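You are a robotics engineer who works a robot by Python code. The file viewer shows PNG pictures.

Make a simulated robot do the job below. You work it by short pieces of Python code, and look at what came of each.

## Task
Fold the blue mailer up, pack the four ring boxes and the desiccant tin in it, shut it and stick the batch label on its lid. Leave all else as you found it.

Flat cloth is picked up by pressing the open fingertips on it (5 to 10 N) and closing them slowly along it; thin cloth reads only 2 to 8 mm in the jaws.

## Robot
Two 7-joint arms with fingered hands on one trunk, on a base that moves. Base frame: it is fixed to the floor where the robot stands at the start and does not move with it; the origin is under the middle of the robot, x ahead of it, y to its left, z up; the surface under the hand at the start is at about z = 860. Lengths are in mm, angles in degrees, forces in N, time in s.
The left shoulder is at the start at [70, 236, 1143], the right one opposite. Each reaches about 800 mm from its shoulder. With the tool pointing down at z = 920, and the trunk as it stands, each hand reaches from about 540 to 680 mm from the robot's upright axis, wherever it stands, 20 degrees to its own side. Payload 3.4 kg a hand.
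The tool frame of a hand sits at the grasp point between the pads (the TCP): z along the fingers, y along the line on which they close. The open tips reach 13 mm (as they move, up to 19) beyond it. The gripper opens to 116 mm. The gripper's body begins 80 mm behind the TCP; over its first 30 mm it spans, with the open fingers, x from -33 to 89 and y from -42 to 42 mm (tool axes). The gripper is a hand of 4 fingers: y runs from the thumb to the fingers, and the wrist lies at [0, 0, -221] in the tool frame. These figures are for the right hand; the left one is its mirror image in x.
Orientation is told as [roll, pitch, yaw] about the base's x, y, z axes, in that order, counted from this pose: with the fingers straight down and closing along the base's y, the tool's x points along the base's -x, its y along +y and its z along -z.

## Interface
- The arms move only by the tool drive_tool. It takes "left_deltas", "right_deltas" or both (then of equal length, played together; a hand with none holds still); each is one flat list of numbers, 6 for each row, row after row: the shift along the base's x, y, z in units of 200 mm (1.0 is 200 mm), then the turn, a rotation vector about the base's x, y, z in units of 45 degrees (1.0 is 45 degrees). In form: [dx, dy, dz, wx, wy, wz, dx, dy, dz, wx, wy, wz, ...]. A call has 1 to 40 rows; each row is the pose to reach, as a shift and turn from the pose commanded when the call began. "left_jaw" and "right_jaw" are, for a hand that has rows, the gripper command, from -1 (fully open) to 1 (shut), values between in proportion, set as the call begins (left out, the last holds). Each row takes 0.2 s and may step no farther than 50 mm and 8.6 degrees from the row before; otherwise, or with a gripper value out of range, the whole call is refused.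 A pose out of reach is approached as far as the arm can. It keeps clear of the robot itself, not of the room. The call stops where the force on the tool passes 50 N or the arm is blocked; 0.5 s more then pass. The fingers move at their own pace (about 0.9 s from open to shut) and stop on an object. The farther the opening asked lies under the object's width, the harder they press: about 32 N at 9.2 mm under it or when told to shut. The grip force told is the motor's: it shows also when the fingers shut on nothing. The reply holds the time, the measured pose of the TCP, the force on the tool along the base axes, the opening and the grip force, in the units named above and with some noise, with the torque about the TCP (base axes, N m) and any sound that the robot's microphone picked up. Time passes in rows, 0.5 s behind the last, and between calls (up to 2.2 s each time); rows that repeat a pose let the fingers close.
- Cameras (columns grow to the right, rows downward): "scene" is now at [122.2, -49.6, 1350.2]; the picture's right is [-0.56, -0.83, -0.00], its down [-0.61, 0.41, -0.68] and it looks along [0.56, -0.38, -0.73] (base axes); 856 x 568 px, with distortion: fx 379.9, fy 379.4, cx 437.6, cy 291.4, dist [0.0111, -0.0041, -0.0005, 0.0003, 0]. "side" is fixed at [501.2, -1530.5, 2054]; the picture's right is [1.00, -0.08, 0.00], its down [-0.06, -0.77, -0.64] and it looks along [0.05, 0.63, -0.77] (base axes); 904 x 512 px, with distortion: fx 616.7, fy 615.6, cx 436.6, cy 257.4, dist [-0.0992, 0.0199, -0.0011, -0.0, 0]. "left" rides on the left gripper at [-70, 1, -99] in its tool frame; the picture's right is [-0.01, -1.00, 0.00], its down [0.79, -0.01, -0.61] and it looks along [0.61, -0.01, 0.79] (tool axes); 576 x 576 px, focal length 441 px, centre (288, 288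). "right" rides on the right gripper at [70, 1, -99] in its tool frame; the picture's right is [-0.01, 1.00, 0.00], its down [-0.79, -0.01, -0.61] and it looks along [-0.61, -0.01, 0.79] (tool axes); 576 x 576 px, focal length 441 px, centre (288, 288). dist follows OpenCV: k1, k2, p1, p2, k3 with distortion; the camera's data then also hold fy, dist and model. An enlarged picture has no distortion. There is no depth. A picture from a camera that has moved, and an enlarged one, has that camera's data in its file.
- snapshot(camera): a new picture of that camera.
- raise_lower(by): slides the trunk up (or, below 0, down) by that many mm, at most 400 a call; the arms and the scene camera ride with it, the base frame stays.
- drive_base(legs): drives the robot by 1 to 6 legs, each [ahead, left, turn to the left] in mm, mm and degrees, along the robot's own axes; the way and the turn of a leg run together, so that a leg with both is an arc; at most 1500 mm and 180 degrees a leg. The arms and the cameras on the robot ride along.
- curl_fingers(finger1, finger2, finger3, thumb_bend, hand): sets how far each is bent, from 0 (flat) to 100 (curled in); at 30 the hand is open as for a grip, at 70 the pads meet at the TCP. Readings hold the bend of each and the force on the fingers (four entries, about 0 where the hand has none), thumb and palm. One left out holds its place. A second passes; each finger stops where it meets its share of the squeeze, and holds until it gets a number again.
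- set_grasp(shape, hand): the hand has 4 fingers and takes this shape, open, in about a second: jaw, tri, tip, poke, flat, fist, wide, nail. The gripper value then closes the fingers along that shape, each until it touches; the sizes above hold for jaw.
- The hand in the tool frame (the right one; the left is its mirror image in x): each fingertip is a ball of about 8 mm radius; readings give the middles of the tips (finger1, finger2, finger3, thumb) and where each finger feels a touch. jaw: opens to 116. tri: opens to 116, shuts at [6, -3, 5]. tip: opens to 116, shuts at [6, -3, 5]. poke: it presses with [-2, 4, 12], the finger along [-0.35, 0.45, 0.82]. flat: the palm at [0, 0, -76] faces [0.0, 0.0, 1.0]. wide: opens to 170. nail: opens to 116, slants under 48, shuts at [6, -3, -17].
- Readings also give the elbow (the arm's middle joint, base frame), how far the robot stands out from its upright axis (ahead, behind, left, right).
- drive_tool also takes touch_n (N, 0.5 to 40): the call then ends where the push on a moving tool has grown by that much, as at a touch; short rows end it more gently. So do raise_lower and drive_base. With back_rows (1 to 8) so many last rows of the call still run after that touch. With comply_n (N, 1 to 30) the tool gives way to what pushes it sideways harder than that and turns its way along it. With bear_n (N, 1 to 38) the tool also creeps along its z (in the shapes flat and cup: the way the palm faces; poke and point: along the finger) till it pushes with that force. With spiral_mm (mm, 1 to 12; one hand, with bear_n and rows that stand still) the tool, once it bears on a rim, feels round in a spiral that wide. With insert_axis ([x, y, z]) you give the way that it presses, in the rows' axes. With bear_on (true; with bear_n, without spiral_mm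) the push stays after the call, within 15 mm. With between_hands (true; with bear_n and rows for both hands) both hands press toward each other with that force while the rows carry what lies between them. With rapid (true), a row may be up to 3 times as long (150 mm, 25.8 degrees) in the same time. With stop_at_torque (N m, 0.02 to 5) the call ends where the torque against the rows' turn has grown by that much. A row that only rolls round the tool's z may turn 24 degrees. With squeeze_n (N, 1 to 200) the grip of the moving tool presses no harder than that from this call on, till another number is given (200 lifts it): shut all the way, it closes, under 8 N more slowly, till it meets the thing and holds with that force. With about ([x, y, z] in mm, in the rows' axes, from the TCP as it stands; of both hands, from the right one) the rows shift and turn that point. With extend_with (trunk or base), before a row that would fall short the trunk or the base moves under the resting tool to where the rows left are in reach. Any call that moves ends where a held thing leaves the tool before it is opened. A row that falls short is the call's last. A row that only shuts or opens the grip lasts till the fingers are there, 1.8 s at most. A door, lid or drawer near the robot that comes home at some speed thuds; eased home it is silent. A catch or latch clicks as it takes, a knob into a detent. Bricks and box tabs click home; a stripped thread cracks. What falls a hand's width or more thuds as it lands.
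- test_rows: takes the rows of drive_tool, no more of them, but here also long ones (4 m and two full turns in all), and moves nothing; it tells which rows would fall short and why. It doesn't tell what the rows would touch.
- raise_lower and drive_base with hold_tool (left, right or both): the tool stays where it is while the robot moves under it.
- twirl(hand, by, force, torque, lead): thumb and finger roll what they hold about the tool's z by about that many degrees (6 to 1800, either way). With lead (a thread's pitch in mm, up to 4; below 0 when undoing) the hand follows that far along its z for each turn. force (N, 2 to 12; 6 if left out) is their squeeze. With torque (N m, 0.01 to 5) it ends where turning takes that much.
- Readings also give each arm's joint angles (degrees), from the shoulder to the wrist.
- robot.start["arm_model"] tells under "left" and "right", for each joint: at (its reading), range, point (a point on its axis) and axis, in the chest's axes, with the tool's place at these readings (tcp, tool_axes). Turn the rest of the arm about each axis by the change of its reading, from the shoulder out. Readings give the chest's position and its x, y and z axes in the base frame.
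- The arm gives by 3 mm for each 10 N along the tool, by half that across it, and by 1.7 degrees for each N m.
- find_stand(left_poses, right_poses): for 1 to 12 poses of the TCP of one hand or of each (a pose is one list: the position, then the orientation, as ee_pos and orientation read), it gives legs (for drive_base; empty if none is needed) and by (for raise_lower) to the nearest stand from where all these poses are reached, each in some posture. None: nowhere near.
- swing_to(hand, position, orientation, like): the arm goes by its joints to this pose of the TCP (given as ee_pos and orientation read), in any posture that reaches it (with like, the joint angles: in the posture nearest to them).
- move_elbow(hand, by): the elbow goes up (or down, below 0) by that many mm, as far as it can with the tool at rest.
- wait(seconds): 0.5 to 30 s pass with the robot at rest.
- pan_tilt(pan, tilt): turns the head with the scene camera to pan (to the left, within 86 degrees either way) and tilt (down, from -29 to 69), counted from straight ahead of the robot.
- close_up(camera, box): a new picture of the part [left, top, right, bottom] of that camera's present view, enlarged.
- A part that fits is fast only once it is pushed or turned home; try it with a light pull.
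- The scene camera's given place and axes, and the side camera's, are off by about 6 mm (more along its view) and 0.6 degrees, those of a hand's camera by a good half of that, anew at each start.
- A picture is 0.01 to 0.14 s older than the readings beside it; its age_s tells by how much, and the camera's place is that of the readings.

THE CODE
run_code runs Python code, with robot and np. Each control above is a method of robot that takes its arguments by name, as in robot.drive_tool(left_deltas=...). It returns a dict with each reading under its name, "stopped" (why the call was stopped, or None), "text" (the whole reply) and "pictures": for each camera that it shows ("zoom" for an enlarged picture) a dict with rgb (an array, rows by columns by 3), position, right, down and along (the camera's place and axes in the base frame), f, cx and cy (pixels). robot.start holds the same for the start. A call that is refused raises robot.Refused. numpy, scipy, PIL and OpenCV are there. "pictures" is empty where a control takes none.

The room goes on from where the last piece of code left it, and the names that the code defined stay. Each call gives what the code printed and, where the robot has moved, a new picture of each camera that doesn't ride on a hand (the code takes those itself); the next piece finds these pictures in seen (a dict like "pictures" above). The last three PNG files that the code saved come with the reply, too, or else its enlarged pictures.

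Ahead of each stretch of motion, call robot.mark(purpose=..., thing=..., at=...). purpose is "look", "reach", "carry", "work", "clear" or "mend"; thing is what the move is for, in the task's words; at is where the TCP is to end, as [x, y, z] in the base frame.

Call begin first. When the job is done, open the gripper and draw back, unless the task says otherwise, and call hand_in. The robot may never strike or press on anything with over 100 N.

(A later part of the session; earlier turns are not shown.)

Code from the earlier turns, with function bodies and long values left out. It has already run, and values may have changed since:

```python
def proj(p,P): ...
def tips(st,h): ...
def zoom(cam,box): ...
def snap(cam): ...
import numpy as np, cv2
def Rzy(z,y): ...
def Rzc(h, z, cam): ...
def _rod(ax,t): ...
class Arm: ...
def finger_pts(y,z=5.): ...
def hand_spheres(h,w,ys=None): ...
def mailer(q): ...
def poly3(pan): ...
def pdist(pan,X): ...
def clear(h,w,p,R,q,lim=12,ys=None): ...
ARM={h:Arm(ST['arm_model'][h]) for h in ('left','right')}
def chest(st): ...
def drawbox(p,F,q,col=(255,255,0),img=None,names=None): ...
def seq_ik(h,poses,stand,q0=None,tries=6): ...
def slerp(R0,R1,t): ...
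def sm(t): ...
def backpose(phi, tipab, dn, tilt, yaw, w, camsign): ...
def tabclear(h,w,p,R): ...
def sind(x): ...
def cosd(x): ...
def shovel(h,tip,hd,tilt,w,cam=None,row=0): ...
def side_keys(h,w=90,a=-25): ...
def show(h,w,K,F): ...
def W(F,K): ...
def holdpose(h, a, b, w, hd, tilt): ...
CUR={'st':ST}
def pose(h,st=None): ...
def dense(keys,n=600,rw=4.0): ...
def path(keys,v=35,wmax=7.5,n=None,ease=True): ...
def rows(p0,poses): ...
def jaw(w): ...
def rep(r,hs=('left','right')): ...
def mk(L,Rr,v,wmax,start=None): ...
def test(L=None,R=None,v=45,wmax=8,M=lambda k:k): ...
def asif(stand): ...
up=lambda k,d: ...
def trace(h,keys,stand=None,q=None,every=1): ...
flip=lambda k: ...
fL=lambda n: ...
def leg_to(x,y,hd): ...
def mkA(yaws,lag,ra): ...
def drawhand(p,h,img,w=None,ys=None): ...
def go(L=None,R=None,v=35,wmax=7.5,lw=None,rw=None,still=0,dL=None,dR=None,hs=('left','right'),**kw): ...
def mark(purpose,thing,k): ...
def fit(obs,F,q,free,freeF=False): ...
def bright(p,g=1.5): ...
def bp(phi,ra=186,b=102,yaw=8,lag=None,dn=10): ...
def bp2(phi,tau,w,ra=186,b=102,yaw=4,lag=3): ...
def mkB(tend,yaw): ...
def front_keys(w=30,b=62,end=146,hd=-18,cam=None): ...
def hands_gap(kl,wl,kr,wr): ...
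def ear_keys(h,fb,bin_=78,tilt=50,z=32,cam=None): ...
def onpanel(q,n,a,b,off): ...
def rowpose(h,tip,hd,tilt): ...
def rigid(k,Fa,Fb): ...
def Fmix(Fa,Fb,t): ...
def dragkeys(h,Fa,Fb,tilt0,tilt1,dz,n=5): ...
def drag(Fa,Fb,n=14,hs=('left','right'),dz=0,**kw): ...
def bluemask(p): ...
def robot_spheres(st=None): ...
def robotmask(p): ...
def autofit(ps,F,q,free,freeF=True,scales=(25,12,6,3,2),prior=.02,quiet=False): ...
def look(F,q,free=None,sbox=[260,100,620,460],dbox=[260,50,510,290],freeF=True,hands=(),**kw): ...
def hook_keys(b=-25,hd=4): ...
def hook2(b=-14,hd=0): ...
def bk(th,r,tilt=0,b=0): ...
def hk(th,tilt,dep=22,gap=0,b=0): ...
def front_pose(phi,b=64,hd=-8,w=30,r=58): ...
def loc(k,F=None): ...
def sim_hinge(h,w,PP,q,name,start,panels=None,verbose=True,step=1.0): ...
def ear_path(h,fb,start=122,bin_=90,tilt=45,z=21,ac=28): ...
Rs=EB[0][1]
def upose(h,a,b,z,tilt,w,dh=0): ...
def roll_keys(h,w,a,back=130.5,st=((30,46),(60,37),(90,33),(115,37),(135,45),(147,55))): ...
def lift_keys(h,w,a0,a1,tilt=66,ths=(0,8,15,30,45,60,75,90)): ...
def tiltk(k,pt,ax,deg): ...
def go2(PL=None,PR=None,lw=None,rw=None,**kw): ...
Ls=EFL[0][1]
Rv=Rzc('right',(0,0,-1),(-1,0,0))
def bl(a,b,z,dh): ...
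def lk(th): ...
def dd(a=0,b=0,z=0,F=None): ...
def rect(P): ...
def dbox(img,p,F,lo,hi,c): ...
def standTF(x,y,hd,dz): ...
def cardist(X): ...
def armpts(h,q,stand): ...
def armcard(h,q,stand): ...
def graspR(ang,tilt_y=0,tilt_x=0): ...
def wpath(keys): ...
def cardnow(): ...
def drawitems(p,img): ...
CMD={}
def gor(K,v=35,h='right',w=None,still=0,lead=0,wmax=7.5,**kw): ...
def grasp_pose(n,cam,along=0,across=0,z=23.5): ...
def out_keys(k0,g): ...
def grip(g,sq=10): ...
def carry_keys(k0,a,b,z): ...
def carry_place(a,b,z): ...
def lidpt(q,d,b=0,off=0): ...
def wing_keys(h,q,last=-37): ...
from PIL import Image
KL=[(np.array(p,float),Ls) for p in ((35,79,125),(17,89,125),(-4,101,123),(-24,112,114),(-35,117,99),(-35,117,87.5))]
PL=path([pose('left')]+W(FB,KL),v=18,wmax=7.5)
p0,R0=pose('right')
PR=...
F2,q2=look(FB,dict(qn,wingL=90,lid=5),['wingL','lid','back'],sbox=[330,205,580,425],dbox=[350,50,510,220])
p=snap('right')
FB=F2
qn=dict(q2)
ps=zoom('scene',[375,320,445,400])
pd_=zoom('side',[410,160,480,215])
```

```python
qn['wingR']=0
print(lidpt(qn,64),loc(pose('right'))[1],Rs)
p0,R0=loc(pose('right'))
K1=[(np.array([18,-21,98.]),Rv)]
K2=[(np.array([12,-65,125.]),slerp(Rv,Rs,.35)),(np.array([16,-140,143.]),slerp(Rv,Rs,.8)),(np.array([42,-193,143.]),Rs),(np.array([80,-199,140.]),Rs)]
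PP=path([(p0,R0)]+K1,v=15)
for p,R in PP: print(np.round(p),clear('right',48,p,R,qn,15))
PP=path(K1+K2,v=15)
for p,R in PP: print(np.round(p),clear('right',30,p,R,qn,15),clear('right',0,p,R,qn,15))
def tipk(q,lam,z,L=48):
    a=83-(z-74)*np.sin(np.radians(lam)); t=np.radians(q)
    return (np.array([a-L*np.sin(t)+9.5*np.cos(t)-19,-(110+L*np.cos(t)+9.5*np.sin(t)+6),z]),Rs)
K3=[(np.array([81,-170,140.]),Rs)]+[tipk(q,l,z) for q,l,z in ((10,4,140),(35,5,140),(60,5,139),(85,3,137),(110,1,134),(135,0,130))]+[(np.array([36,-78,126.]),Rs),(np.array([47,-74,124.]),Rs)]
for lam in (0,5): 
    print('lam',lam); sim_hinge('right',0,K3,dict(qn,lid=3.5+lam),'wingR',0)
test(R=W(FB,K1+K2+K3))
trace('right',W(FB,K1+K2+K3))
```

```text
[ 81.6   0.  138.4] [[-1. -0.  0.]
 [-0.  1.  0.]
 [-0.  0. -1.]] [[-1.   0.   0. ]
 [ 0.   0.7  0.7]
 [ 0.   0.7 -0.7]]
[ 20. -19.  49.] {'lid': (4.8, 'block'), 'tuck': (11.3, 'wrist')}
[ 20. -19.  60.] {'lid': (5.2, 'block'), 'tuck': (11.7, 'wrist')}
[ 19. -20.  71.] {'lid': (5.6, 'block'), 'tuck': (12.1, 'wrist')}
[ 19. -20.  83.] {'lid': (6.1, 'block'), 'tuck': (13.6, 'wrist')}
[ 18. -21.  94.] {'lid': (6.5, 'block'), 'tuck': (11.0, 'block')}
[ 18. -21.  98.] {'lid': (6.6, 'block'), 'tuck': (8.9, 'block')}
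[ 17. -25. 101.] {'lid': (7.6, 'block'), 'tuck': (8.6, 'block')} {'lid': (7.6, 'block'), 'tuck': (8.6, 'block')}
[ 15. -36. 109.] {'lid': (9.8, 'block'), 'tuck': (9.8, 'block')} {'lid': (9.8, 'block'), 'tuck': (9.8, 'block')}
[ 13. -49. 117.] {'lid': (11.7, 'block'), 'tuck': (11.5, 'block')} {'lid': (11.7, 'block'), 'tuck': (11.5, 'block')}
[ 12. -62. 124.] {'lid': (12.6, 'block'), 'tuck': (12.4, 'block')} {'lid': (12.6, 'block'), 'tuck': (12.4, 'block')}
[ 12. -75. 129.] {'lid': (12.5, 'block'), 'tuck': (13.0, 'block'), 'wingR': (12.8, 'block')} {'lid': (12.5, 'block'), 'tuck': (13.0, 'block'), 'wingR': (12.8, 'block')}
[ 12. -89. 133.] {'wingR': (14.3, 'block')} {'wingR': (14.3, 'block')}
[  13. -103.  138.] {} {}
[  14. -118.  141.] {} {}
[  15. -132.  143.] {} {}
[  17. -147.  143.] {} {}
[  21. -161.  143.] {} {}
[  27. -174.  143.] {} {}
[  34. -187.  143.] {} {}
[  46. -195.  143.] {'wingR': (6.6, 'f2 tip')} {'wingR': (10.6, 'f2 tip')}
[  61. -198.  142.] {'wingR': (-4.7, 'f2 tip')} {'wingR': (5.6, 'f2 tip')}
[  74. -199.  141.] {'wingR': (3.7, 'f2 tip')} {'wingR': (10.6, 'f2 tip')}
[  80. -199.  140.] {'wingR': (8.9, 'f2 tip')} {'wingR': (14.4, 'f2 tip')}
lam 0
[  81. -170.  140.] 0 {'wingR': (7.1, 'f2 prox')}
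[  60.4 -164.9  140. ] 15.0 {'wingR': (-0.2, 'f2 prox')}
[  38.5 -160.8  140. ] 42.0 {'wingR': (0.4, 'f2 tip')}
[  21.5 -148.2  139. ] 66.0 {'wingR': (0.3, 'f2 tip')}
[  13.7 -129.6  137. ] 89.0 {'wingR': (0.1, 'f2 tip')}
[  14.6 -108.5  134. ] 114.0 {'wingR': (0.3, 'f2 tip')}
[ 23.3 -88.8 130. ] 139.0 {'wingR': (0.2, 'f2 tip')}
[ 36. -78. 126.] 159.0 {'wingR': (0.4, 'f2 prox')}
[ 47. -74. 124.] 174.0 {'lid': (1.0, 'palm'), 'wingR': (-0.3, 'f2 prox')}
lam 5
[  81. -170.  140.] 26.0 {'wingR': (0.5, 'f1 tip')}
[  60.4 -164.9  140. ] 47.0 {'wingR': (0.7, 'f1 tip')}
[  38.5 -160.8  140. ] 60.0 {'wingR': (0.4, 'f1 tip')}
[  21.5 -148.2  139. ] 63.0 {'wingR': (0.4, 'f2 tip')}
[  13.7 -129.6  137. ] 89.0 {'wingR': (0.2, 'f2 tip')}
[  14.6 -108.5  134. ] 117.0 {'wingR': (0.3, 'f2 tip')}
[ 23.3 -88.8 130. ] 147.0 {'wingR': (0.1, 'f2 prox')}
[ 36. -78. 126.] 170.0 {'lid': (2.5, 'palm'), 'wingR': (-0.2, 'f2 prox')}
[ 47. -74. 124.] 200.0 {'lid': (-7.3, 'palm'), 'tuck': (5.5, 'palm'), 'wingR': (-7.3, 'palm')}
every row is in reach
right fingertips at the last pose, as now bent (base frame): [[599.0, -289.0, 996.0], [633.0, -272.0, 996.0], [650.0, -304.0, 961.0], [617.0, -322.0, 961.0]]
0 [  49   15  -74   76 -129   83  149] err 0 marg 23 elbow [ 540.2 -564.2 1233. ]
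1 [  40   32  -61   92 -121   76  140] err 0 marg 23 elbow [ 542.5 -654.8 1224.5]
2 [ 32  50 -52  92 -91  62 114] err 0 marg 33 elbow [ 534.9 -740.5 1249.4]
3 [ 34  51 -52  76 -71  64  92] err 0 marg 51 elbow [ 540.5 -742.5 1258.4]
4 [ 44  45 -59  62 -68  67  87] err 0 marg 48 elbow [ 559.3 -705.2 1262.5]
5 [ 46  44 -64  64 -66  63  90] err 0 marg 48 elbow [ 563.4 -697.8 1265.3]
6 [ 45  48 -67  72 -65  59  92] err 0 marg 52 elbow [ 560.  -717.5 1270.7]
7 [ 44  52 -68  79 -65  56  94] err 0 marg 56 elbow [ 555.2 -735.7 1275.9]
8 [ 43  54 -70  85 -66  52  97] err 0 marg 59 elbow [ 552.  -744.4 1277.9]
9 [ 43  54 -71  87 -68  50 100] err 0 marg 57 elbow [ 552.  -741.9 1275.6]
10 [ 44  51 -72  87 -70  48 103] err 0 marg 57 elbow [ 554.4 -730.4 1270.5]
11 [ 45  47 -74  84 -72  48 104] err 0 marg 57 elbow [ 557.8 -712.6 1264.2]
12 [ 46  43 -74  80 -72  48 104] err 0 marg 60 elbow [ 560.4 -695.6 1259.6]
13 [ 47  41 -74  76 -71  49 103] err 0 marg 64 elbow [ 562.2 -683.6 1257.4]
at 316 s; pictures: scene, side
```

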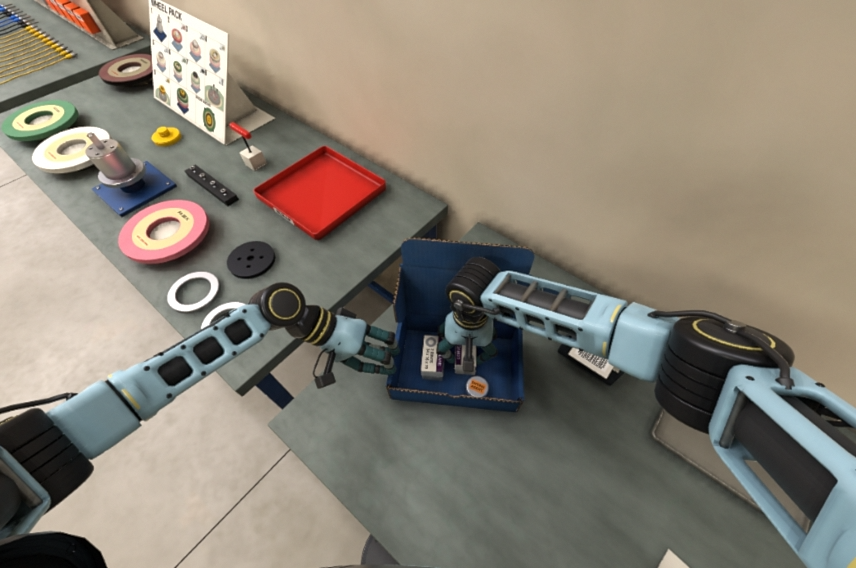

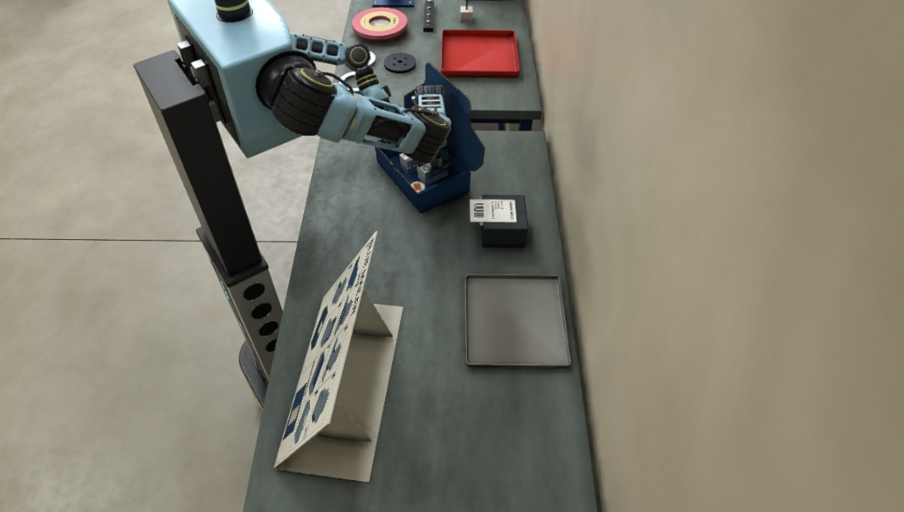

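```python
P0=pose('right')
KK=W(FB,K1)
mark('clear','fourth ring box',KK[-1])
PR=[P0]+path([P0]+KK,v=16)
pl=pose('left'); PL=[up(pl,-1),up(pl,-2)]
r=go2(PL,PR,rw=45)
assert not r['stopped'] and r['right_width']>42
K2=[(np.array([12,-65,125.]),slerp(Rv,Rs,.35)),(np.array([16,-142,143.]),slerp(Rv,Rs,.8)),(np.array([42,-198,143.]),Rs),(np.array([80,-203,140.]),Rs)]
KK=W(FB,K2)
mark('reach','blue mailer: right lid wing',KK[-1])
CMD['right']=None
r=gor(KK,v=26,w=-10,squeeze_n=200)
print(loc(pose('right'))[0],r['left_contact_force'])
F2,q2=look(FB,qn,['wingL','wingR','lid','back'],sbox=[330,205,620,425],dbox=[350,50,530,220])
p=snap('right'); Image.fromarray(bright(p)).save('c.png')
```

```text
rows 6
t 318.1 stopped: None
  left [465.5, -167.0, 948.0] [45.0, 0.3, -152.4] F [0.2, 1.7, 7.1] T [0.06, -0.16, -0.01] w 0.9 g 32.1 ff [0.0, 0.0, 0.0, 0.0, 0.1, 0.0] q [21, 41, -48, 87, 90, -58, -79]
  right [575.5, -266.2, 955.5] [-0.5, -0.2, 27.9] F [-1.0, 1.2, -0.2] T [0.01, -0.02, 0.01] w 45.1 g 0.0 ff [0.0, 0.1, 0.1, 0.0, 0.0, 0.0] q [58, 16, -87, 76, -119, 77, 155]
  > left joints allow a turn about the tool's z of: [90.0, -250.0]
  > right joints allow a turn about the tool's z of: [20.0, -330.0]
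  > stops so far: 1, the hardest at 53 N
11 rows t 321.6 err [ 1.4 -0.3  1.5] F [1.1, -0.2, 1.2] w 0.9 ff [0.1, 0.0, 0.0, 0.0, 0.0] q [45, 46, -61, 62, -66, 67, 86]  []
[  81.1 -203.9  141.5] [0.1, 1.2, 7.0]
fit [ 550.6 -257.2] 28.0 {'back': 87.8, 'lid': 1.9, 'earBL': 90, 'earBR': 90, 'front': 88.3, 'earFL': 90, 'earFR': 90, 'outR': 90, 'inR': 180, 'outL': 90, 'inL': 180, 'wingL': 87.4, 'wingR': 3.2} median 0.73 n 352
at 322 s; pictures: scene, side, a.png, b.png, c.png
```

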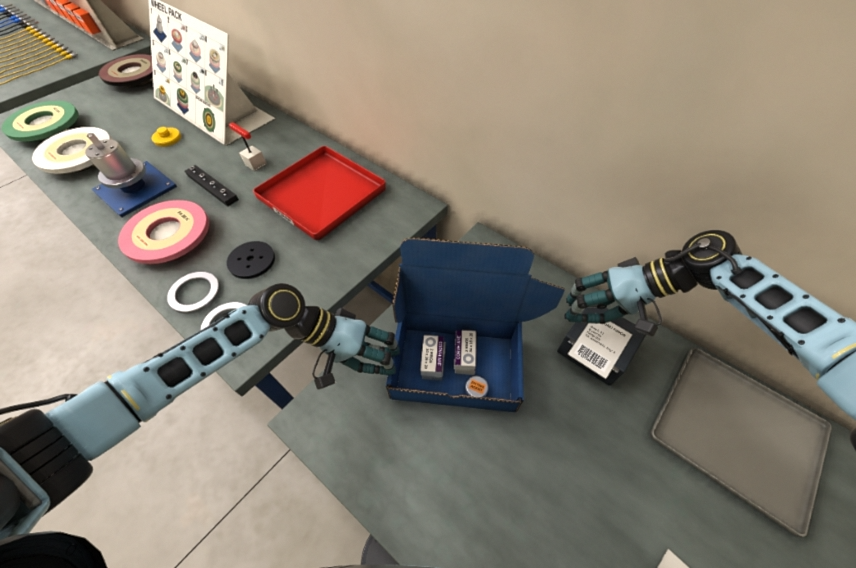

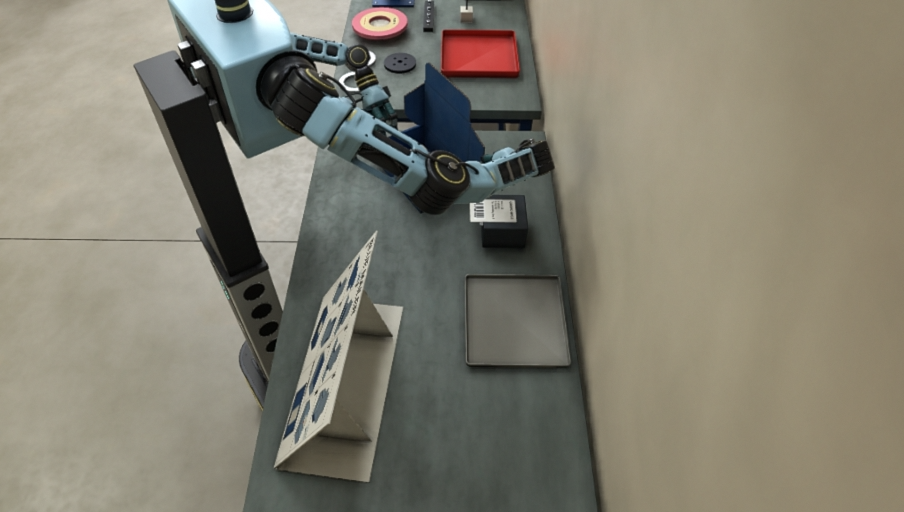

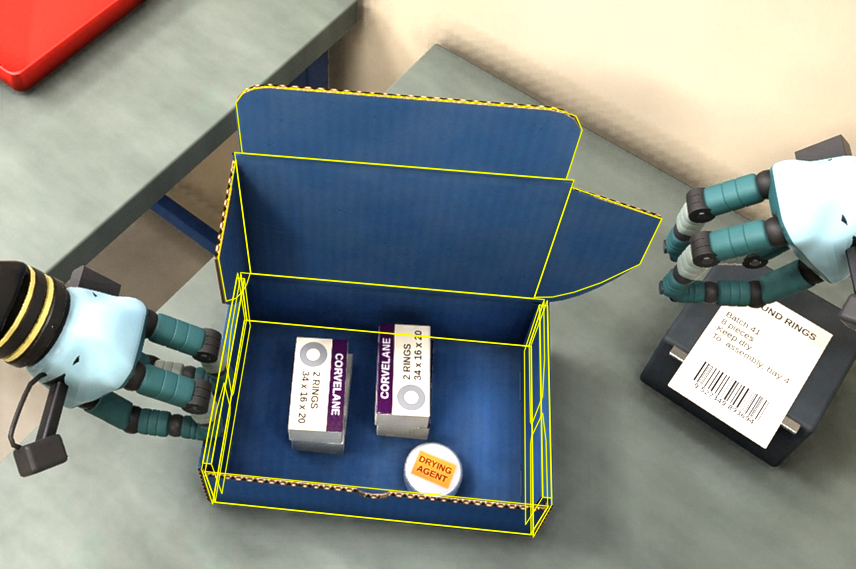

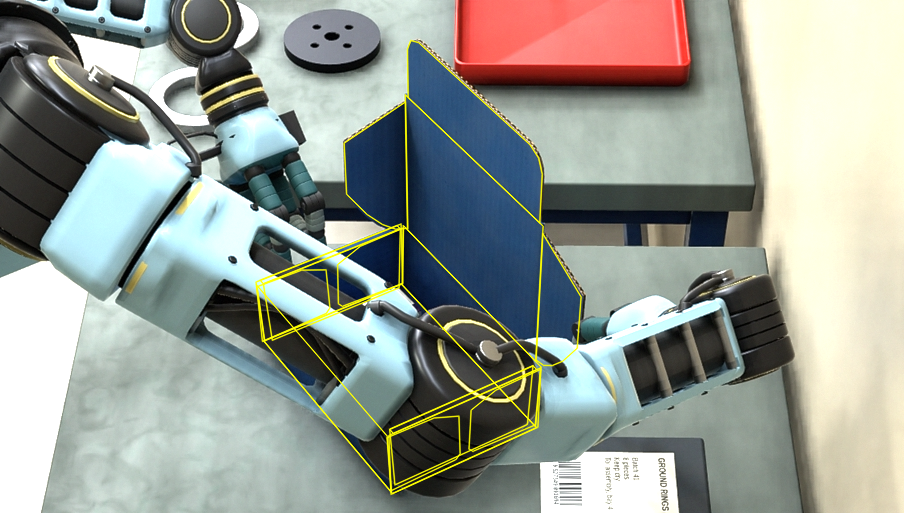

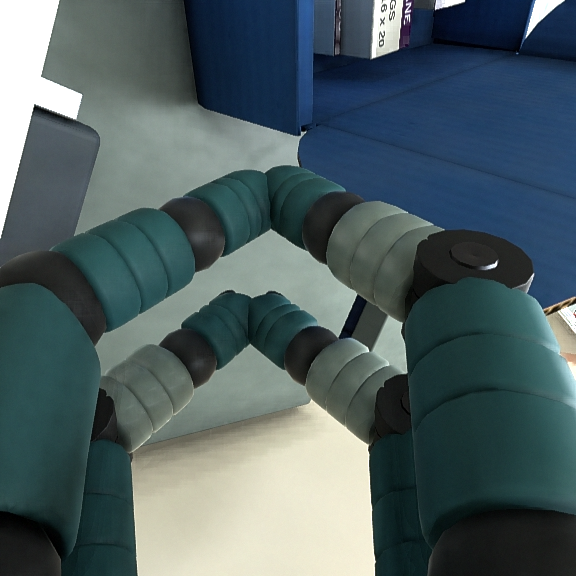

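```python
FB=F2; qn=dict(q2); print(lidpt(qn,64),np.round(poly3(mailer(qn)['wingR'])), loc(pose('right'))[0])
def tipk(q,lam,z,L=48,a0=82):
    a=a0-(z-74)*np.sin(np.radians(lam)); t=np.radians(q)
    return (np.array([a-L*np.sin(t)+9.5*np.cos(t)-19,-(110+L*np.cos(t)+9.5*np.sin(t)+6),z]),Rs)
K3=[(np.array([78,-190,140.]),Rs),(np.array([76,-171,140.]),Rs)]+[tipk(q,l,z) for q,l,z in ((14,4,140),(35,5,140),(60,5,139),(85,3,137),(110,1,134),(135,0,130))]+[(np.array([35,-78,126.]),Rs),(np.array([46,-74.5,124.]),Rs)]
KK=W(FB,K3)
mark('work','blue mailer: right lid wing',KK[-1])
r=gor(KK,v=15)
print(loc(pose('right'))[0],r['left_contact_force'])
F2,q2=look(FB,dict(qn,wingR=165),['wingL','wingR','lid','back'],sbox=[330,205,620,425],dbox=[350,50,530,220])
p=snap('right'); Image.fromarray(bright(p)).save('c.png')
```

```text
[ 81.1   0.  138.4] [[  81. -110.   76.]
 [  80. -123.   80.]
 [  79. -137.   91.]
 [  79. -153.  109.]
 [  78. -173.  140.]
 [  78. -173.  197.]
 [  82. -110.  218.]] [  81.2 -203.5  141.5]
14 rows t 324.8 err [ 0.3 -0.7  0.6] F [-0.6, -1.7, 0.9] w 0.9 ff [0.0, 0.1, 0.0, 0.0, 0.1] q [42, 40, -67, 77, -76, 52, 104]  []
[ 45.9 -75.2 124.6] [-0.4, 0.9, 7.0]
fit [ 550.  -257.2] 27.7 {'back': 87.4, 'lid': -1.9, 'earBL': 90, 'earBR': 90, 'front': 88.3, 'earFL': 90, 'earFR': 90, 'outR': 90, 'inR': 180, 'outL': 90, 'inL': 180, 'wingL': 88.4, 'wingR': 201.9} median 0.71 n 296
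at 325 s; pictures: scene, side, a.png, b.png, c.png
```

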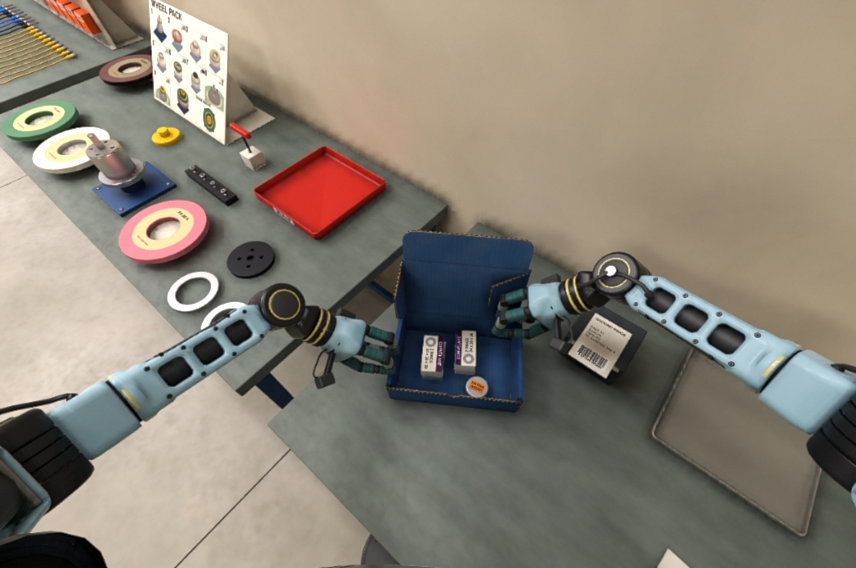

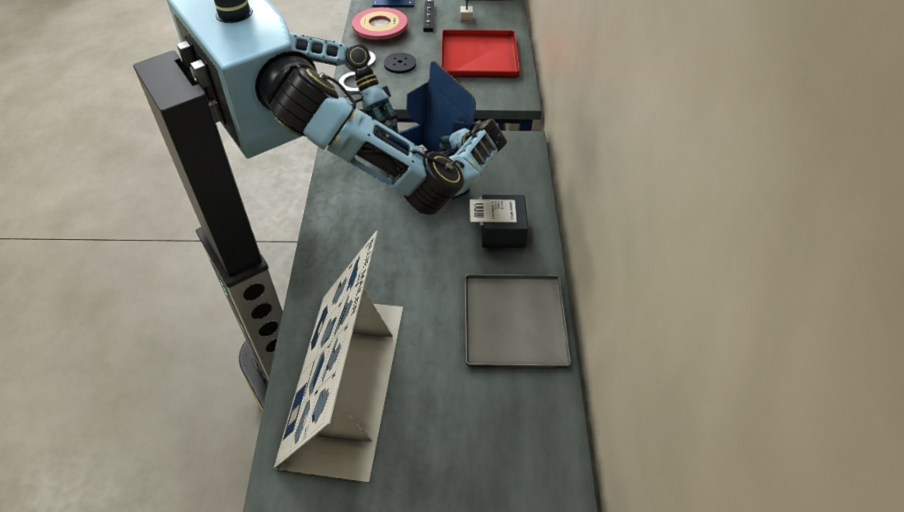

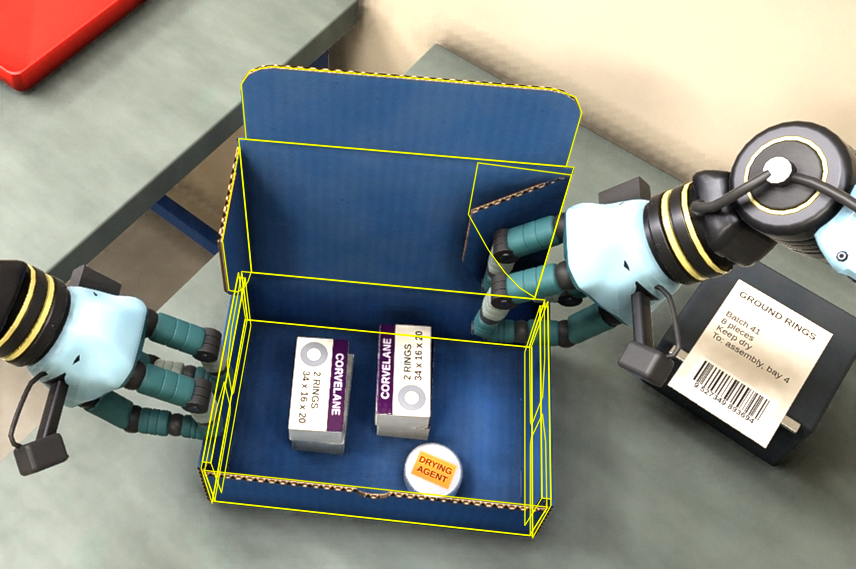

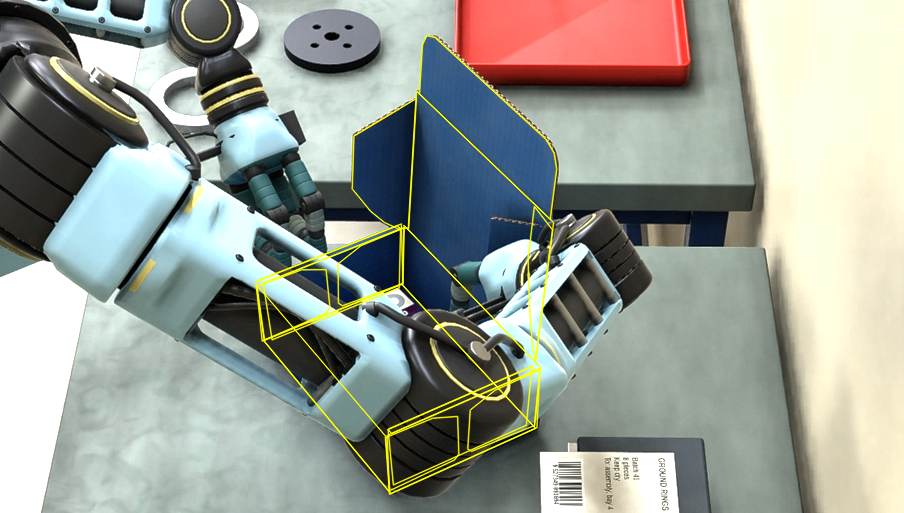

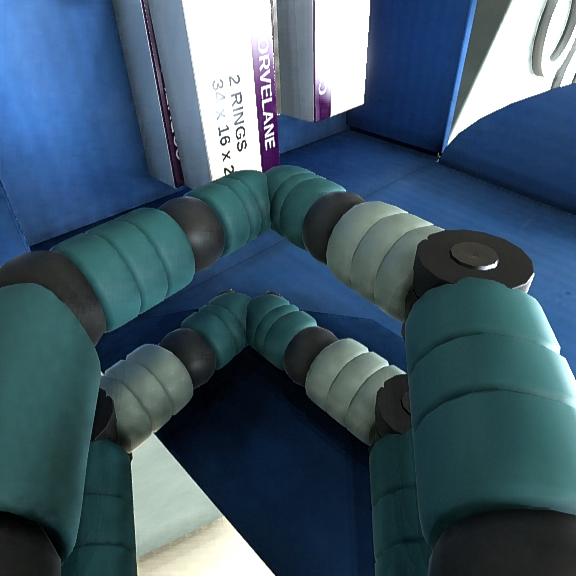

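```python
ps=zoom('scene',[330,205,620,425]); pd_=zoom('side',[350,50,530,220])
for a in (150,155,160,165,170,175,180):
    P=poly3(mailer(dict(q2,wingR=a))['wingR'])
    print(a,[np.round(proj(ps,F2.w(P[i]))).tolist() for i in (4,5)],np.round(proj(pd_,F2.w(P[5]))))
Image.fromarray(bright(ps,1.8)[130:330,420:620]).resize((800,800),Image.BICUBIC).save('a.png')
Image.fromarray(bright(pd_,1.8)[170:290,450:570]).resize((720,720),Image.BICUBIC).save('b.png')
print(sim_hinge('right',0,[loc(pose('right'),F2)],q2,'wingR',120))
```

```text
150 [[[472.0, 275.0]], [[482.0, 225.0]]] [[483. 226.]]
155 [[[468.0, 269.0]], [[478.0, 219.0]]] [[486. 223.]]
160 [[[465.0, 263.0]], [[475.0, 213.0]]] [[490. 220.]]
165 [[[463.0, 257.0]], [[473.0, 206.0]]] [[494. 217.]]
170 [[[462.0, 251.0]], [[471.0, 200.0]]] [[498. 215.]]
175 [[[461.0, 245.0]], [[470.0, 194.0]]] [[503. 212.]]
180 [[[461.0, 239.0]], [[470.0, 188.0]]] [[508. 211.]]
[ 46.9 -75.2 124.6] 168.0 {'wingR': (0.4, 'f2 tip')}
[168.0]
at 325 s; pictures: a.png, b.png
```

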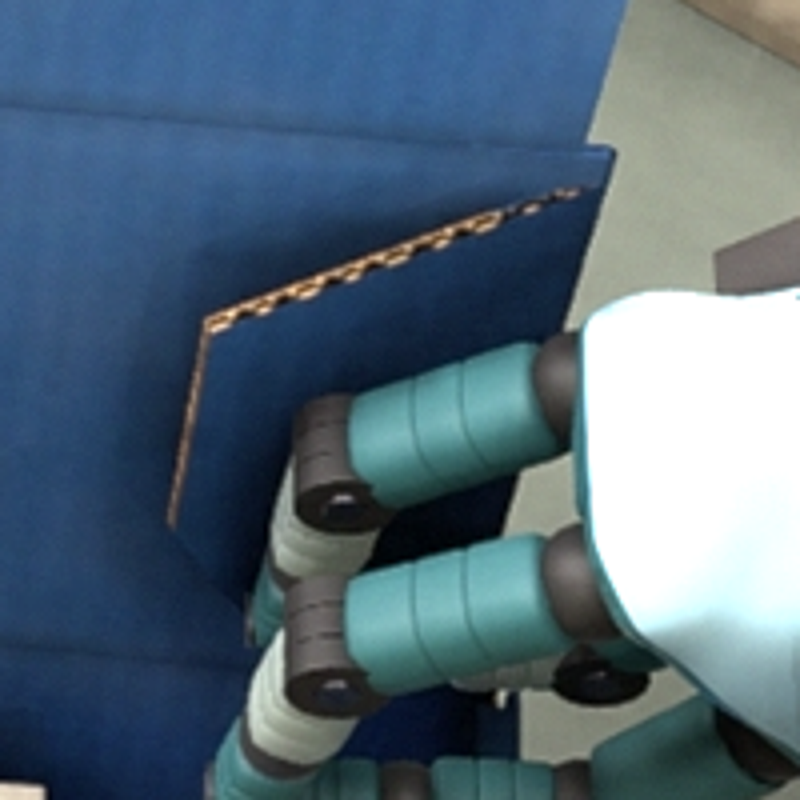

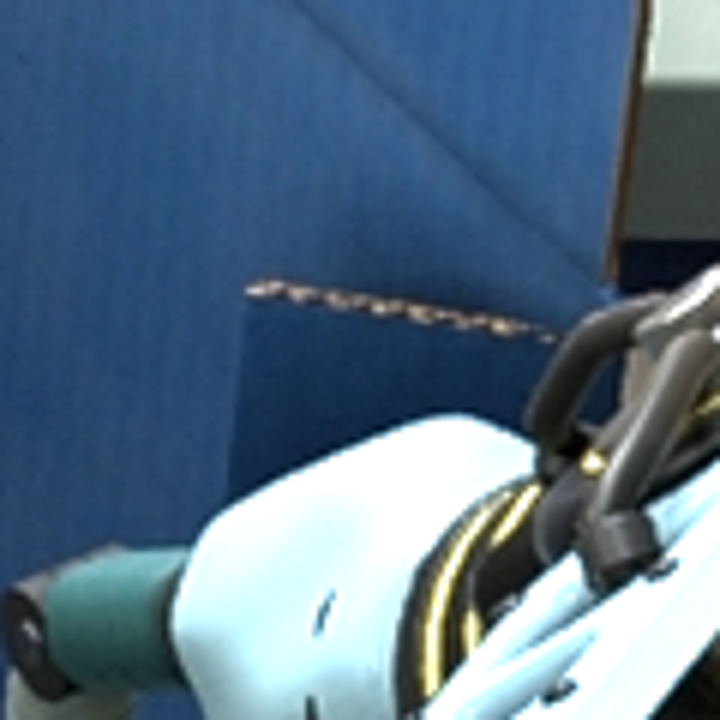

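```python
FB=F2; qn=dict(q2,wingR=162)
HA,HZ=81.3,74.4
def Tpt(lam,phi,r,off=0):
    l=np.radians(lam); s=np.radians(lam+phi)
    return np.array([HA-151.6*np.sin(l)-r*np.sin(s)+off*np.cos(s),HZ+151.6*np.cos(l)+r*np.cos(s)+off*np.sin(s)])
def Rt(th,sk=0,sg=-1):
    t=np.radians(th); z=np.array([np.sin(t),0,-np.cos(t)]); y=sg*np.array([np.cos(t),0,np.sin(t)])
    z=z*np.cos(np.radians(sk))+np.array([0,1,0])*np.sin(np.radians(sk))
    return np.column_stack([np.cross(y,z),y,z])
def pinchk(lam,phi,th,r=48,b=-45,sk=0,sg=-1):
    R=Rt(th,sk,sg); c=Tpt(lam,phi,r); return np.array([c[0],b,c[1]])-5*R[:,2],R
print(ARM['right'].rng)
for sg in (-1,1):
  for sk in (0,25):
    print('sg',sg,'sk',sk)
    K=[(np.array([10,-100,135.]),Rs),(np.array([-10,-110,220.]),slerp(Rs,Rt(15,sk,sg),.5)),(np.array([40,-60,320.]),Rt(15,sk,sg)),pinchk(0,0,15,sk=sk,sg=sg),pinchk(0,45,50,sk=sk,sg=sg),pinchk(0,90,85,sk=sk,sg=sg),pinchk(0,105,95,sk=sk,sg=sg),pinchk(30,100,75,sk=sk,sg=sg),pinchk(67,100,45,sk=sk,sg=sg)]
    trace('right',W(FB,K))
```

```text
[[ -66.  170.]
 [ -23.  147.]
 [-147.  147.]
 [   2.  144.]
 [-164.  164.]
 [-115.  115.]
 [-172.  172.]]
sg -1 sk 0
0 [ 41  50 -69  89 -74  49 106] err 0 marg 55 elbow [ 549.  -732.6 1262.8]
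1 [ 62  52 -78 109 -97  71  99] err 0 marg 35 elbow [ 582.3 -720.  1320.9]
2 [  94   33  -96  108 -103   82   78] err 0 marg 33 elbow [ 609.5 -618.7 1417.7]
3 [  91   26 -100   95 -105   76   74] err 0 marg 34 elbow [ 606.4 -586.8 1403. ]
4 [  98   22 -125  121 -150   79  121] err 0 marg 14 elbow [ 602.6 -572.  1425.7]
5 [  89  -10 -146  107 -163  108  158] err 52 marg 1 elbow [ 534.5 -444.8 1376.7]
6 [  81  -14 -146   97 -163  114  160] err 85 marg 1 elbow [ 515.  -434.2 1340.4]
7 [  81  -10 -146  110 -163  109  158] err 82 marg 1 elbow [ 528.9 -447.7 1340.4]
8 [  77    4 -142  111 -163   84  145] err 40 marg 1 elbow [ 563.  -503.5 1319.3]
sg -1 sk 25
0 [ 41  50 -69  89 -74  49 106] err 0 marg 55 elbow [ 549.  -732.6 1262.8]
1 [ 52  60 -71 112 -92  57  87] err 0 marg 32 elbow [ 561.1 -759.8 1312.6]
2 [  72   50  -75  114 -102   67   62] err 0 marg 30 elbow [ 595.5 -702.2 1349.3]
3 [  73   43  -81  102 -102   60   57] err 0 marg 31 elbow [ 600.6 -670.7 1342.9]
4 [  23   44  -51  127 -163   56   59] err 18 marg 1 elbow [ 508.  -735.4 1216.3]
5 [ -25    4  -18  113 -120    5  -61] err 44 marg 1 elbow [ 263.1 -687.2 1144.1]
6 [  -3   32  -49  102 -106  -33  -55] err 0 marg 30 elbow [ 404.1 -740.4 1160.4]
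7 [-11  39 -52 116 -69 -33 -83] err 0 marg 28 elbow [ 391.5 -779.  1178.1]
8 [  4  45 -66 115 -22 -40 -97] err 0 marg 27 elbow [ 446.9 -768.4 1192.5]
sg 1 sk 0
0 [ 41  50 -69  89 -74  49 106] err 0 marg 55 elbow [ 549.  -732.6 1262.8]
1 [   0    9   -7  124 -150   97  159] err 0 marg 13 elbow [ 378.7 -655.  1133.1]
2 [  25   -9  -25  118 -163  114  171] err 249 marg 1 elbow [ 427.7 -518.8 1171. ]
3 [  27   -9  -22  104 -163  112  171] err 244 marg 1 elbow [ 434.7 -514.6 1176. ]
4 [ -23  -22  -26  139 -163   67  171] err 331 marg 1 elbow [ 214.2 -571.2 1164.4]
5 [-22  -2 -32 107 -96 -32  85] err 300 marg 1 elbow [ 253.7 -651.1 1141.7]
6 [ -4  16 -52  95 -96 -57 105] err 0 marg 24 elbow [ 361.2 -677.1 1133.6]
7 [-13  20 -55 110 -74 -60  85] err 0 marg 34 elbow [ 334.8 -714.1 1141.2]
8 [-12  18 -51 111 -38 -66  65] err 0 marg 32 elbow [ 333.9 -704.9 1138.5]
sg 1 sk 25
0 [ 41  50 -69  89 -74  49 106] err 0 marg 55 elbow [ 549.  -732.6 1262.8]
1 [ 37  64 -60 117 -98  48 171] err 18 marg 1 elbow [ 537.5 -786.9 1299.8]
2 [  21  -19   -2  117 -163  114  171] err 120 marg 1 elbow [ 393.6 -494.9 1172.8]
3 [  23  -18    0  104 -163  108  171] err 116 marg 1 elbow [ 403.7 -494.5 1175.8]
4 [ -12  -14  -10  127 -163   69  171] err 99 marg 1 elbow [ 277.3 -582.8 1139.5]
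5 [ -25    3  -17  113 -116    6  113] err 52 marg 1 elbow [ 259.1 -683.5 1144.5]
6 [   0   35  -54  102 -101  -36  123] err 0 marg 29 elbow [ 419.9 -741.3 1165.9]
7 [ -8  40 -54 116 -69 -35  99] err 0 marg 28 elbow [ 401.6 -778.8 1180.6]
8 [  0  43 -61 115 -20 -39  78] err 0 marg 27 elbow [ 432.1 -771.  1187. ]
at 325 s; pictures: none, as the robot has not moved
```

```python
for sg in (-1,):
  for sk in (35,45,55):
    print('sg',sg,'sk',sk)
    b=-25
    K=[(np.array([10,-100,135.]),Rs),(np.array([-10,-110,220.]),slerp(Rs,Rt(10,sk,sg),.5)),(np.array([60,-60,320.]),Rt(10,sk,sg))]+[pinchk(l,f,t,45,b,sk,sg) for l,f,t in ((0,0,10),(0,25,30),(0,50,50),(0,75,72),(0,90,85),(0,105,97))]
    trace('right',W(FB,K)); test(R=W(FB,K))
```

```text
sg -1 sk 35
0 [ 41  50 -69  89 -74  49 106] err 0 marg 55 elbow [ 549.  -732.6 1262.8]
1 [ 47  61 -68 110 -85  53  80] err 0 marg 34 elbow [ 553.9 -768.8 1308.1]
2 [ 65  49 -68 105 -90  63  48] err 0 marg 34 elbow [ 590.3 -704.4 1330.9]
3 [ 66  42 -75  96 -93  57  46] err 0 marg 40 elbow [ 594.6 -667.9 1319.8]
4 [  62   50  -80  114 -122   43   61] err 0 marg 30 elbow [ 583.5 -711.7 1316.4]
5 [   4   28  -29  123 -153   51   27] err 0 marg 11 elbow [ 429.  -713.  1158.1]
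6 [ -21   -2  -12  119 -139   34  -37] err 0 marg 10 elbow [ 266.4 -654.7 1138.4]
7 [ -16   17  -24  110 -104    5  -65] err 0 marg 21 elbow [ 327.  -717.5 1142.4]
8 [  11   39  -63   98 -107  -35  -45] err 0 marg 35 elbow [ 461.2 -736.1 1182.5]
every row is in reach
right fingertips at the last pose, as now bent (base frame): [[611.0, -270.0, 1071.0], [575.0, -256.0, 1074.0], [575.0, -254.0, 1083.0], [609.0, -271.0, 1080.0]]
sg -1 sk 45
0 [ 41  50 -69  89 -74  49 106] err 0 marg 55 elbow [ 549.  -732.6 1262.8]
1 [ 43  63 -65 110 -80  49  74] err 0 marg 34 elbow [ 545.5 -779.4 1305.1]
2 [ 57  52 -61 103 -82  58  37] err 0 marg 34 elbow [ 579.1 -720.6 1312.4]
3 [ 57  43 -67  94 -84  53  34] err 0 marg 41 elbow [ 583.3 -684.  1297.1]
4 [  53   53  -72  111 -107   34   41] err 0 marg 33 elbow [ 569.9 -728.3 1297.4]
5 [  19   48  -47  118 -136   30   33] err 0 marg 26 elbow [ 503.  -753.9 1223. ]
6 [ -10   26  -23  115 -122   22  -27] err 0 marg 26 elbow [ 376.  -734.5 1151.7]
7 [-12  23 -23 107 -75  15 -87] err 0 marg 30 elbow [ 358.7 -728.3 1147.1]
8 [ -15    6  -11   96  -63   34 -120] err 0 marg 29 elbow [ 309.8 -674.5 1133.2]
every row is in reach
right fingertips at the last pose, as now bent (base frame): [[612.0, -267.0, 1071.0], [575.0, -259.0, 1074.0], [574.0, -258.0, 1083.0], [610.0, -268.0, 1080.0]]
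sg -1 sk 55
0 [ 41  50 -69  89 -74  49 106] err 0 marg 55 elbow [ 549.  -732.6 1262.8]
1 [ 38  64 -62 109 -74  44  66] err 0 marg 35 elbow [ 537.2 -788.  1300.9]
2 [ 49  52 -55 100 -72  55  25] err 0 marg 35 elbow [ 567.3 -729.4 1292.9]
3 [ 50  43 -60  90 -74  51  20] err 0 marg 44 elbow [ 570.6 -691.9 1274.7]
4 [ 43  51 -62 105 -84  33  13] err 0 marg 39 elbow [ 554.8 -733.9 1273.2]
5 [ 35  55 -64 111 -95  14   3] err 0 marg 33 elbow [ 537.2 -758.4 1266.1]
6 [  6  43 -40 108 -70  13 -60] err 0 marg 33 elbow [ 461.1 -761.4 1196.1]
7 [ -6  27 -24 102 -63  26 -93] err 0 marg 36 elbow [ 393.1 -731.9 1154. ]
8 [  -9   14  -14   93  -61   40 -115] err 0 marg 37 elbow [ 354.4 -690.3 1135.6]
every row is in reach
right fingertips at the last pose, as now bent (base frame): [[613.0, -264.0, 1071.0], [575.0, -262.0, 1073.0], [574.0, -261.0, 1083.0], [611.0, -265.0, 1080.0]]
at 325 s; pictures: scene, side
```

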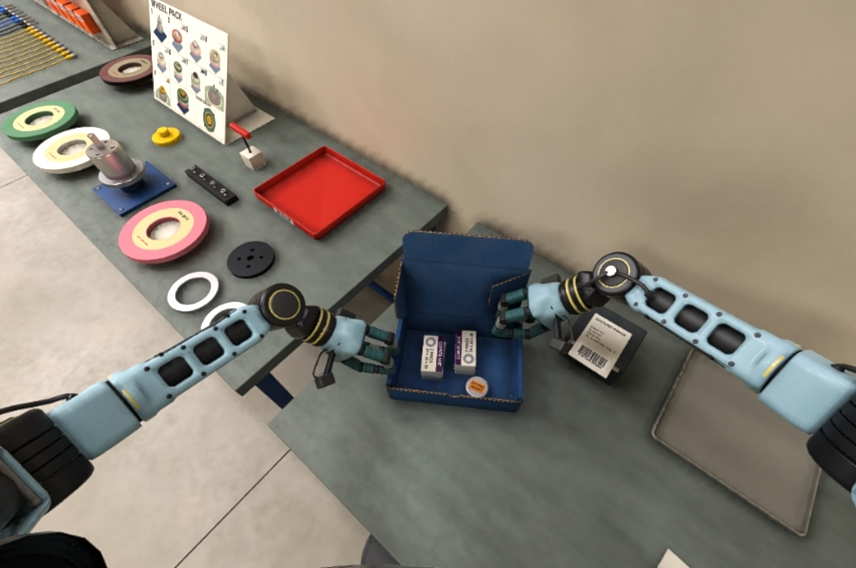

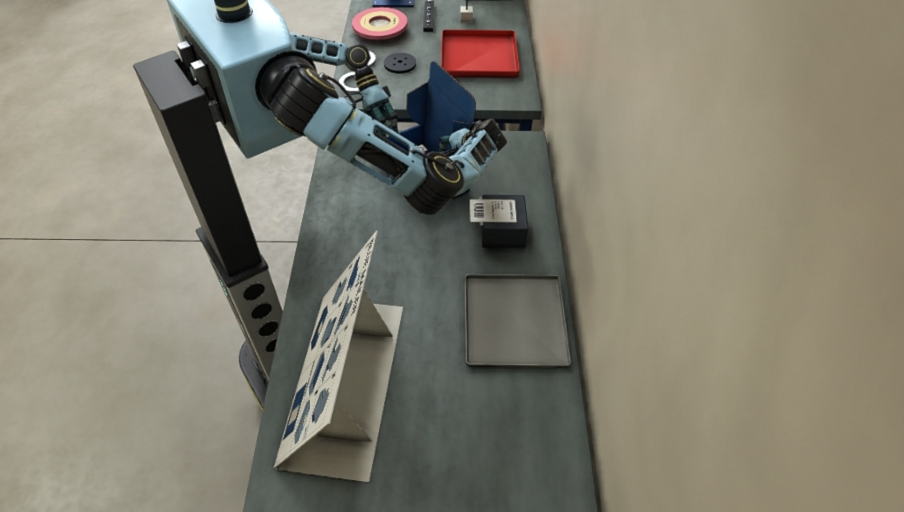

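```python
S,N=hand_spheres('left',-7)
for s,n in zip(S,N):
    if n.startswith('f2') or n.startswith('f3'): print(n,np.round(s,1), np.round(Ls@s[:3],1))
def Lk(lam,phi,r,b=72,off=9.5):
    c=Tpt(lam,phi,r,off); return np.array([c[0]-19,b,c[1]+3.5]),Ls
qv=dict(qn,lid=90-qn['back'],wingR=172)
print(lidpt(qv,151.6),Tpt(0,0,0),lidpt(qn,200))
K=[Lk(0,f,47) for f in (0,20,40,60,80,95)]
sim_hinge('left',-7,K,qv,'tuck',0)
kr=loc(pose('right'))
for f in (80,90,95,100,105): print(f,clear('right',-7,kr[0],kr[1],dict(qv,tuck=f),15))
for k in K: print(hands_gap(k,0,kr,0))
```

```text
f2 prox [ 19.  26. -80.  10.] [19.  38.2 75. ]
f2 prox [ 19.   27.4 -70.   10. ] [19.  30.1 68.8]
f2 prox [ 19.   28.7 -60.   10. ] [19.  22.1 62.7]
f2 prox [ 19.   30.1 -50.   10. ] [19.  14.1 56.6]
f2 prox [ 19.   31.5 -40.   10. ] [19.   6.  50.5]
f2 prox [ 19.   32.8 -30.   10. ] [19.  -2.  44.4]
f2 dist [ 19.   29.3 -25.6   8.9] [19.  -2.6 38.8]
f2 dist [ 19.   25.7 -21.2   8.8] [19.  -3.2 33.2]
f2 dist [ 19.   22.2 -16.9   8.6] [19.  -3.8 27.6]
f2 dist [ 19.   18.7 -12.5   8.5] [19.  -4.4 22. ]
f2 dist [19.  15.1 -8.1  8.4] [19.  -5.  16.4]
f2 dist [19.  11.6 -3.7  8.2] [19.  -5.5 10.8]
f2 tip [19.   8.   0.6  8.1] [19.  -6.1  5.2]
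f2 tip [19.   4.5  5.   8. ] [19.  -6.7 -0.4]
f3 prox [ 19. -26. -80.  10.] [19.  75.  38.2]
f3 prox [ 19.  -27.4 -70.   10. ] [19.  68.8 30.1]
f3 prox [ 19.  -28.7 -60.   10. ] [19.  62.7 22.1]
f3 prox [ 19.  -30.1 -50.   10. ] [19.  56.6 14.1]
f3 prox [ 19.  -31.5 -40.   10. ] [19.  50.5  6. ]
f3 prox [ 19.  -32.8 -30.   10. ] [19.  44.4 -2. ]
f3 dist [ 19.  -29.3 -25.6   8.9] [19.  38.8 -2.6]
f3 dist [ 19.  -25.7 -21.2   8.8] [19.  33.2 -3.2]
f3 dist [ 19.  -22.2 -16.9   8.6] [19.  27.6 -3.8]
f3 dist [ 19.  -18.7 -12.5   8.5] [19.  22.  -4.4]
f3 dist [ 19.  -15.1  -8.1   8.4] [19.  16.4 -5. ]
f3 dist [ 19.  -11.6  -3.7   8.2] [19.  10.8 -5.5]
f3 tip [19.  -8.   0.6  8.1] [19.   5.2 -6.1]
f3 tip [19.  -4.5  5.   8. ] [19.  -0.4 -6.7]
[ 81.3   0.  226. ] [ 81.3 226. ] [ 97.    0.  273.8]
[ 71.8  72.  276.5] 1.0 {'tuck': (0.1, 'f3 dist')}
[ 55.2  72.  276.9] 22.0 {'tuck': (0.4, 'f3 tip')}
[ 39.4  72.  271.6] 43.0 {'tuck': (0.2, 'f3 tip')}
[ 26.3  72.  261.2] 64.0 {'tuck': (0.3, 'f3 tip')}
[ 17.7  72.  247. ] 84.0 {'tuck': (0.0, 'f3 tip')}
[ 14.7  72.  234.9] 99.0 {'tuck': (0.1, 'f3 tip')}
80 {'lid': (1.3, 'palm'), 'tuck': (8.1, 'palm'), 'wingR': (-1.4, 'f2 prox')}
90 {'lid': (1.3, 'palm'), 'tuck': (6.3, 'palm'), 'wingR': (-1.4, 'f2 prox')}
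95 {'lid': (1.3, 'palm'), 'tuck': (3.8, 'palm'), 'wingR': (-1.4, 'f2 prox')}
100 {'lid': (1.3, 'palm'), 'tuck': (1.4, 'palm'), 'wingR': (-1.4, 'f2 prox')}
105 {'lid': (1.3, 'palm'), 'tuck': (0.1, 'palm'), 'wingR': (-1.4, 'f2 prox')}
(154, 'f1 tip', 'f2 prox')
(154, 'f2 tip', 'f2 prox')
(151, 'f2 tip', 'f2 prox')
(146, 'f2 tip', 'f1 prox')
(138, 'f2 tip', 'f1 prox')
(132, 'f2 tip', 'f1 prox')
at 325 s; pictures: none, as the robot has not moved
```

```python
K=[(np.array(p,float),Ls) for p in ((-30,130,115),(5,150,195),(70,145,262),(96,128,277))]
for p,R in path([loc(pose('left'))]+K,v=25): print(np.round(p),clear('left',0,p,R,qn,15))
KK=W(FB,K); test(L=KK)
mark('reach','blue mailer: tuck flap',KK[-1])
CMD['left']=None
r=gor(KK,v=32,h='left')
print(loc(pose('left'))[0],r['right_contact_force'])
F2,q2=look(FB,dict(qn,tuck=0),['wingL','lid','back','tuck'],sbox=[300,170,620,425],dbox=[350,20,530,220])
p=snap('left'); Image.fromarray(bright(p)).save('c.png')
```

```text
[-33. 122.  95.] {'earFL': (6.8, 'f4 tip'), 'outL': (1.5, 'f4 tip'), 'spL': (1.5, 'f4 tip'), 'inL': (4.9, 'f4 tip')}
[-30. 130. 115.] {}
[-24. 137. 137.] {}
[-15. 144. 158.] {}
[ -5. 148. 178.] {}
[  7. 150. 198.] {}
[ 21. 150. 217.] {}
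[ 37. 149. 234.] {}
[ 55. 147. 250.] {}
[ 73. 144. 264.] {}
[ 89. 133. 274.] {'tuck': (12.8, 'f2 tip')}
[ 96. 128. 277.] {'tuck': (13.5, 'f2 tip')}
every row is in reach
left fingertips at the last pose, as now bent (base frame): [[562.0, -113.0, 1138.0], [596.0, -96.0, 1138.0], [593.0, -91.0, 1132.0], [559.0, -107.0, 1132.0]]
10 rows t 327.2 err [-0.   0.5 -2.2] F [-0.1, 0.1, -0.2] w 0.8 ff [0.0, 0.0, 0.1, 0.1, 0.0] q [50, 33, -43, 74, 94, -82, -68]  []
[ 96.2 128.5 274.8] [-0.5, -1.2, 0.5]
fit [ 549.5 -256.3] 27.4 {'back': 91.6, 'lid': -9.4, 'earBL': 90, 'earBR': 90, 'front': 88.3, 'earFL': 90, 'earFR': 90, 'outR': 90, 'inR': 180, 'outL': 90, 'inL': 180, 'wingL': 89.4, 'wingR': 162, 'tuck': 5.7} median 0.87 n 387
at 327 s; pictures: scene, side, a.png, b.png, c.png
```

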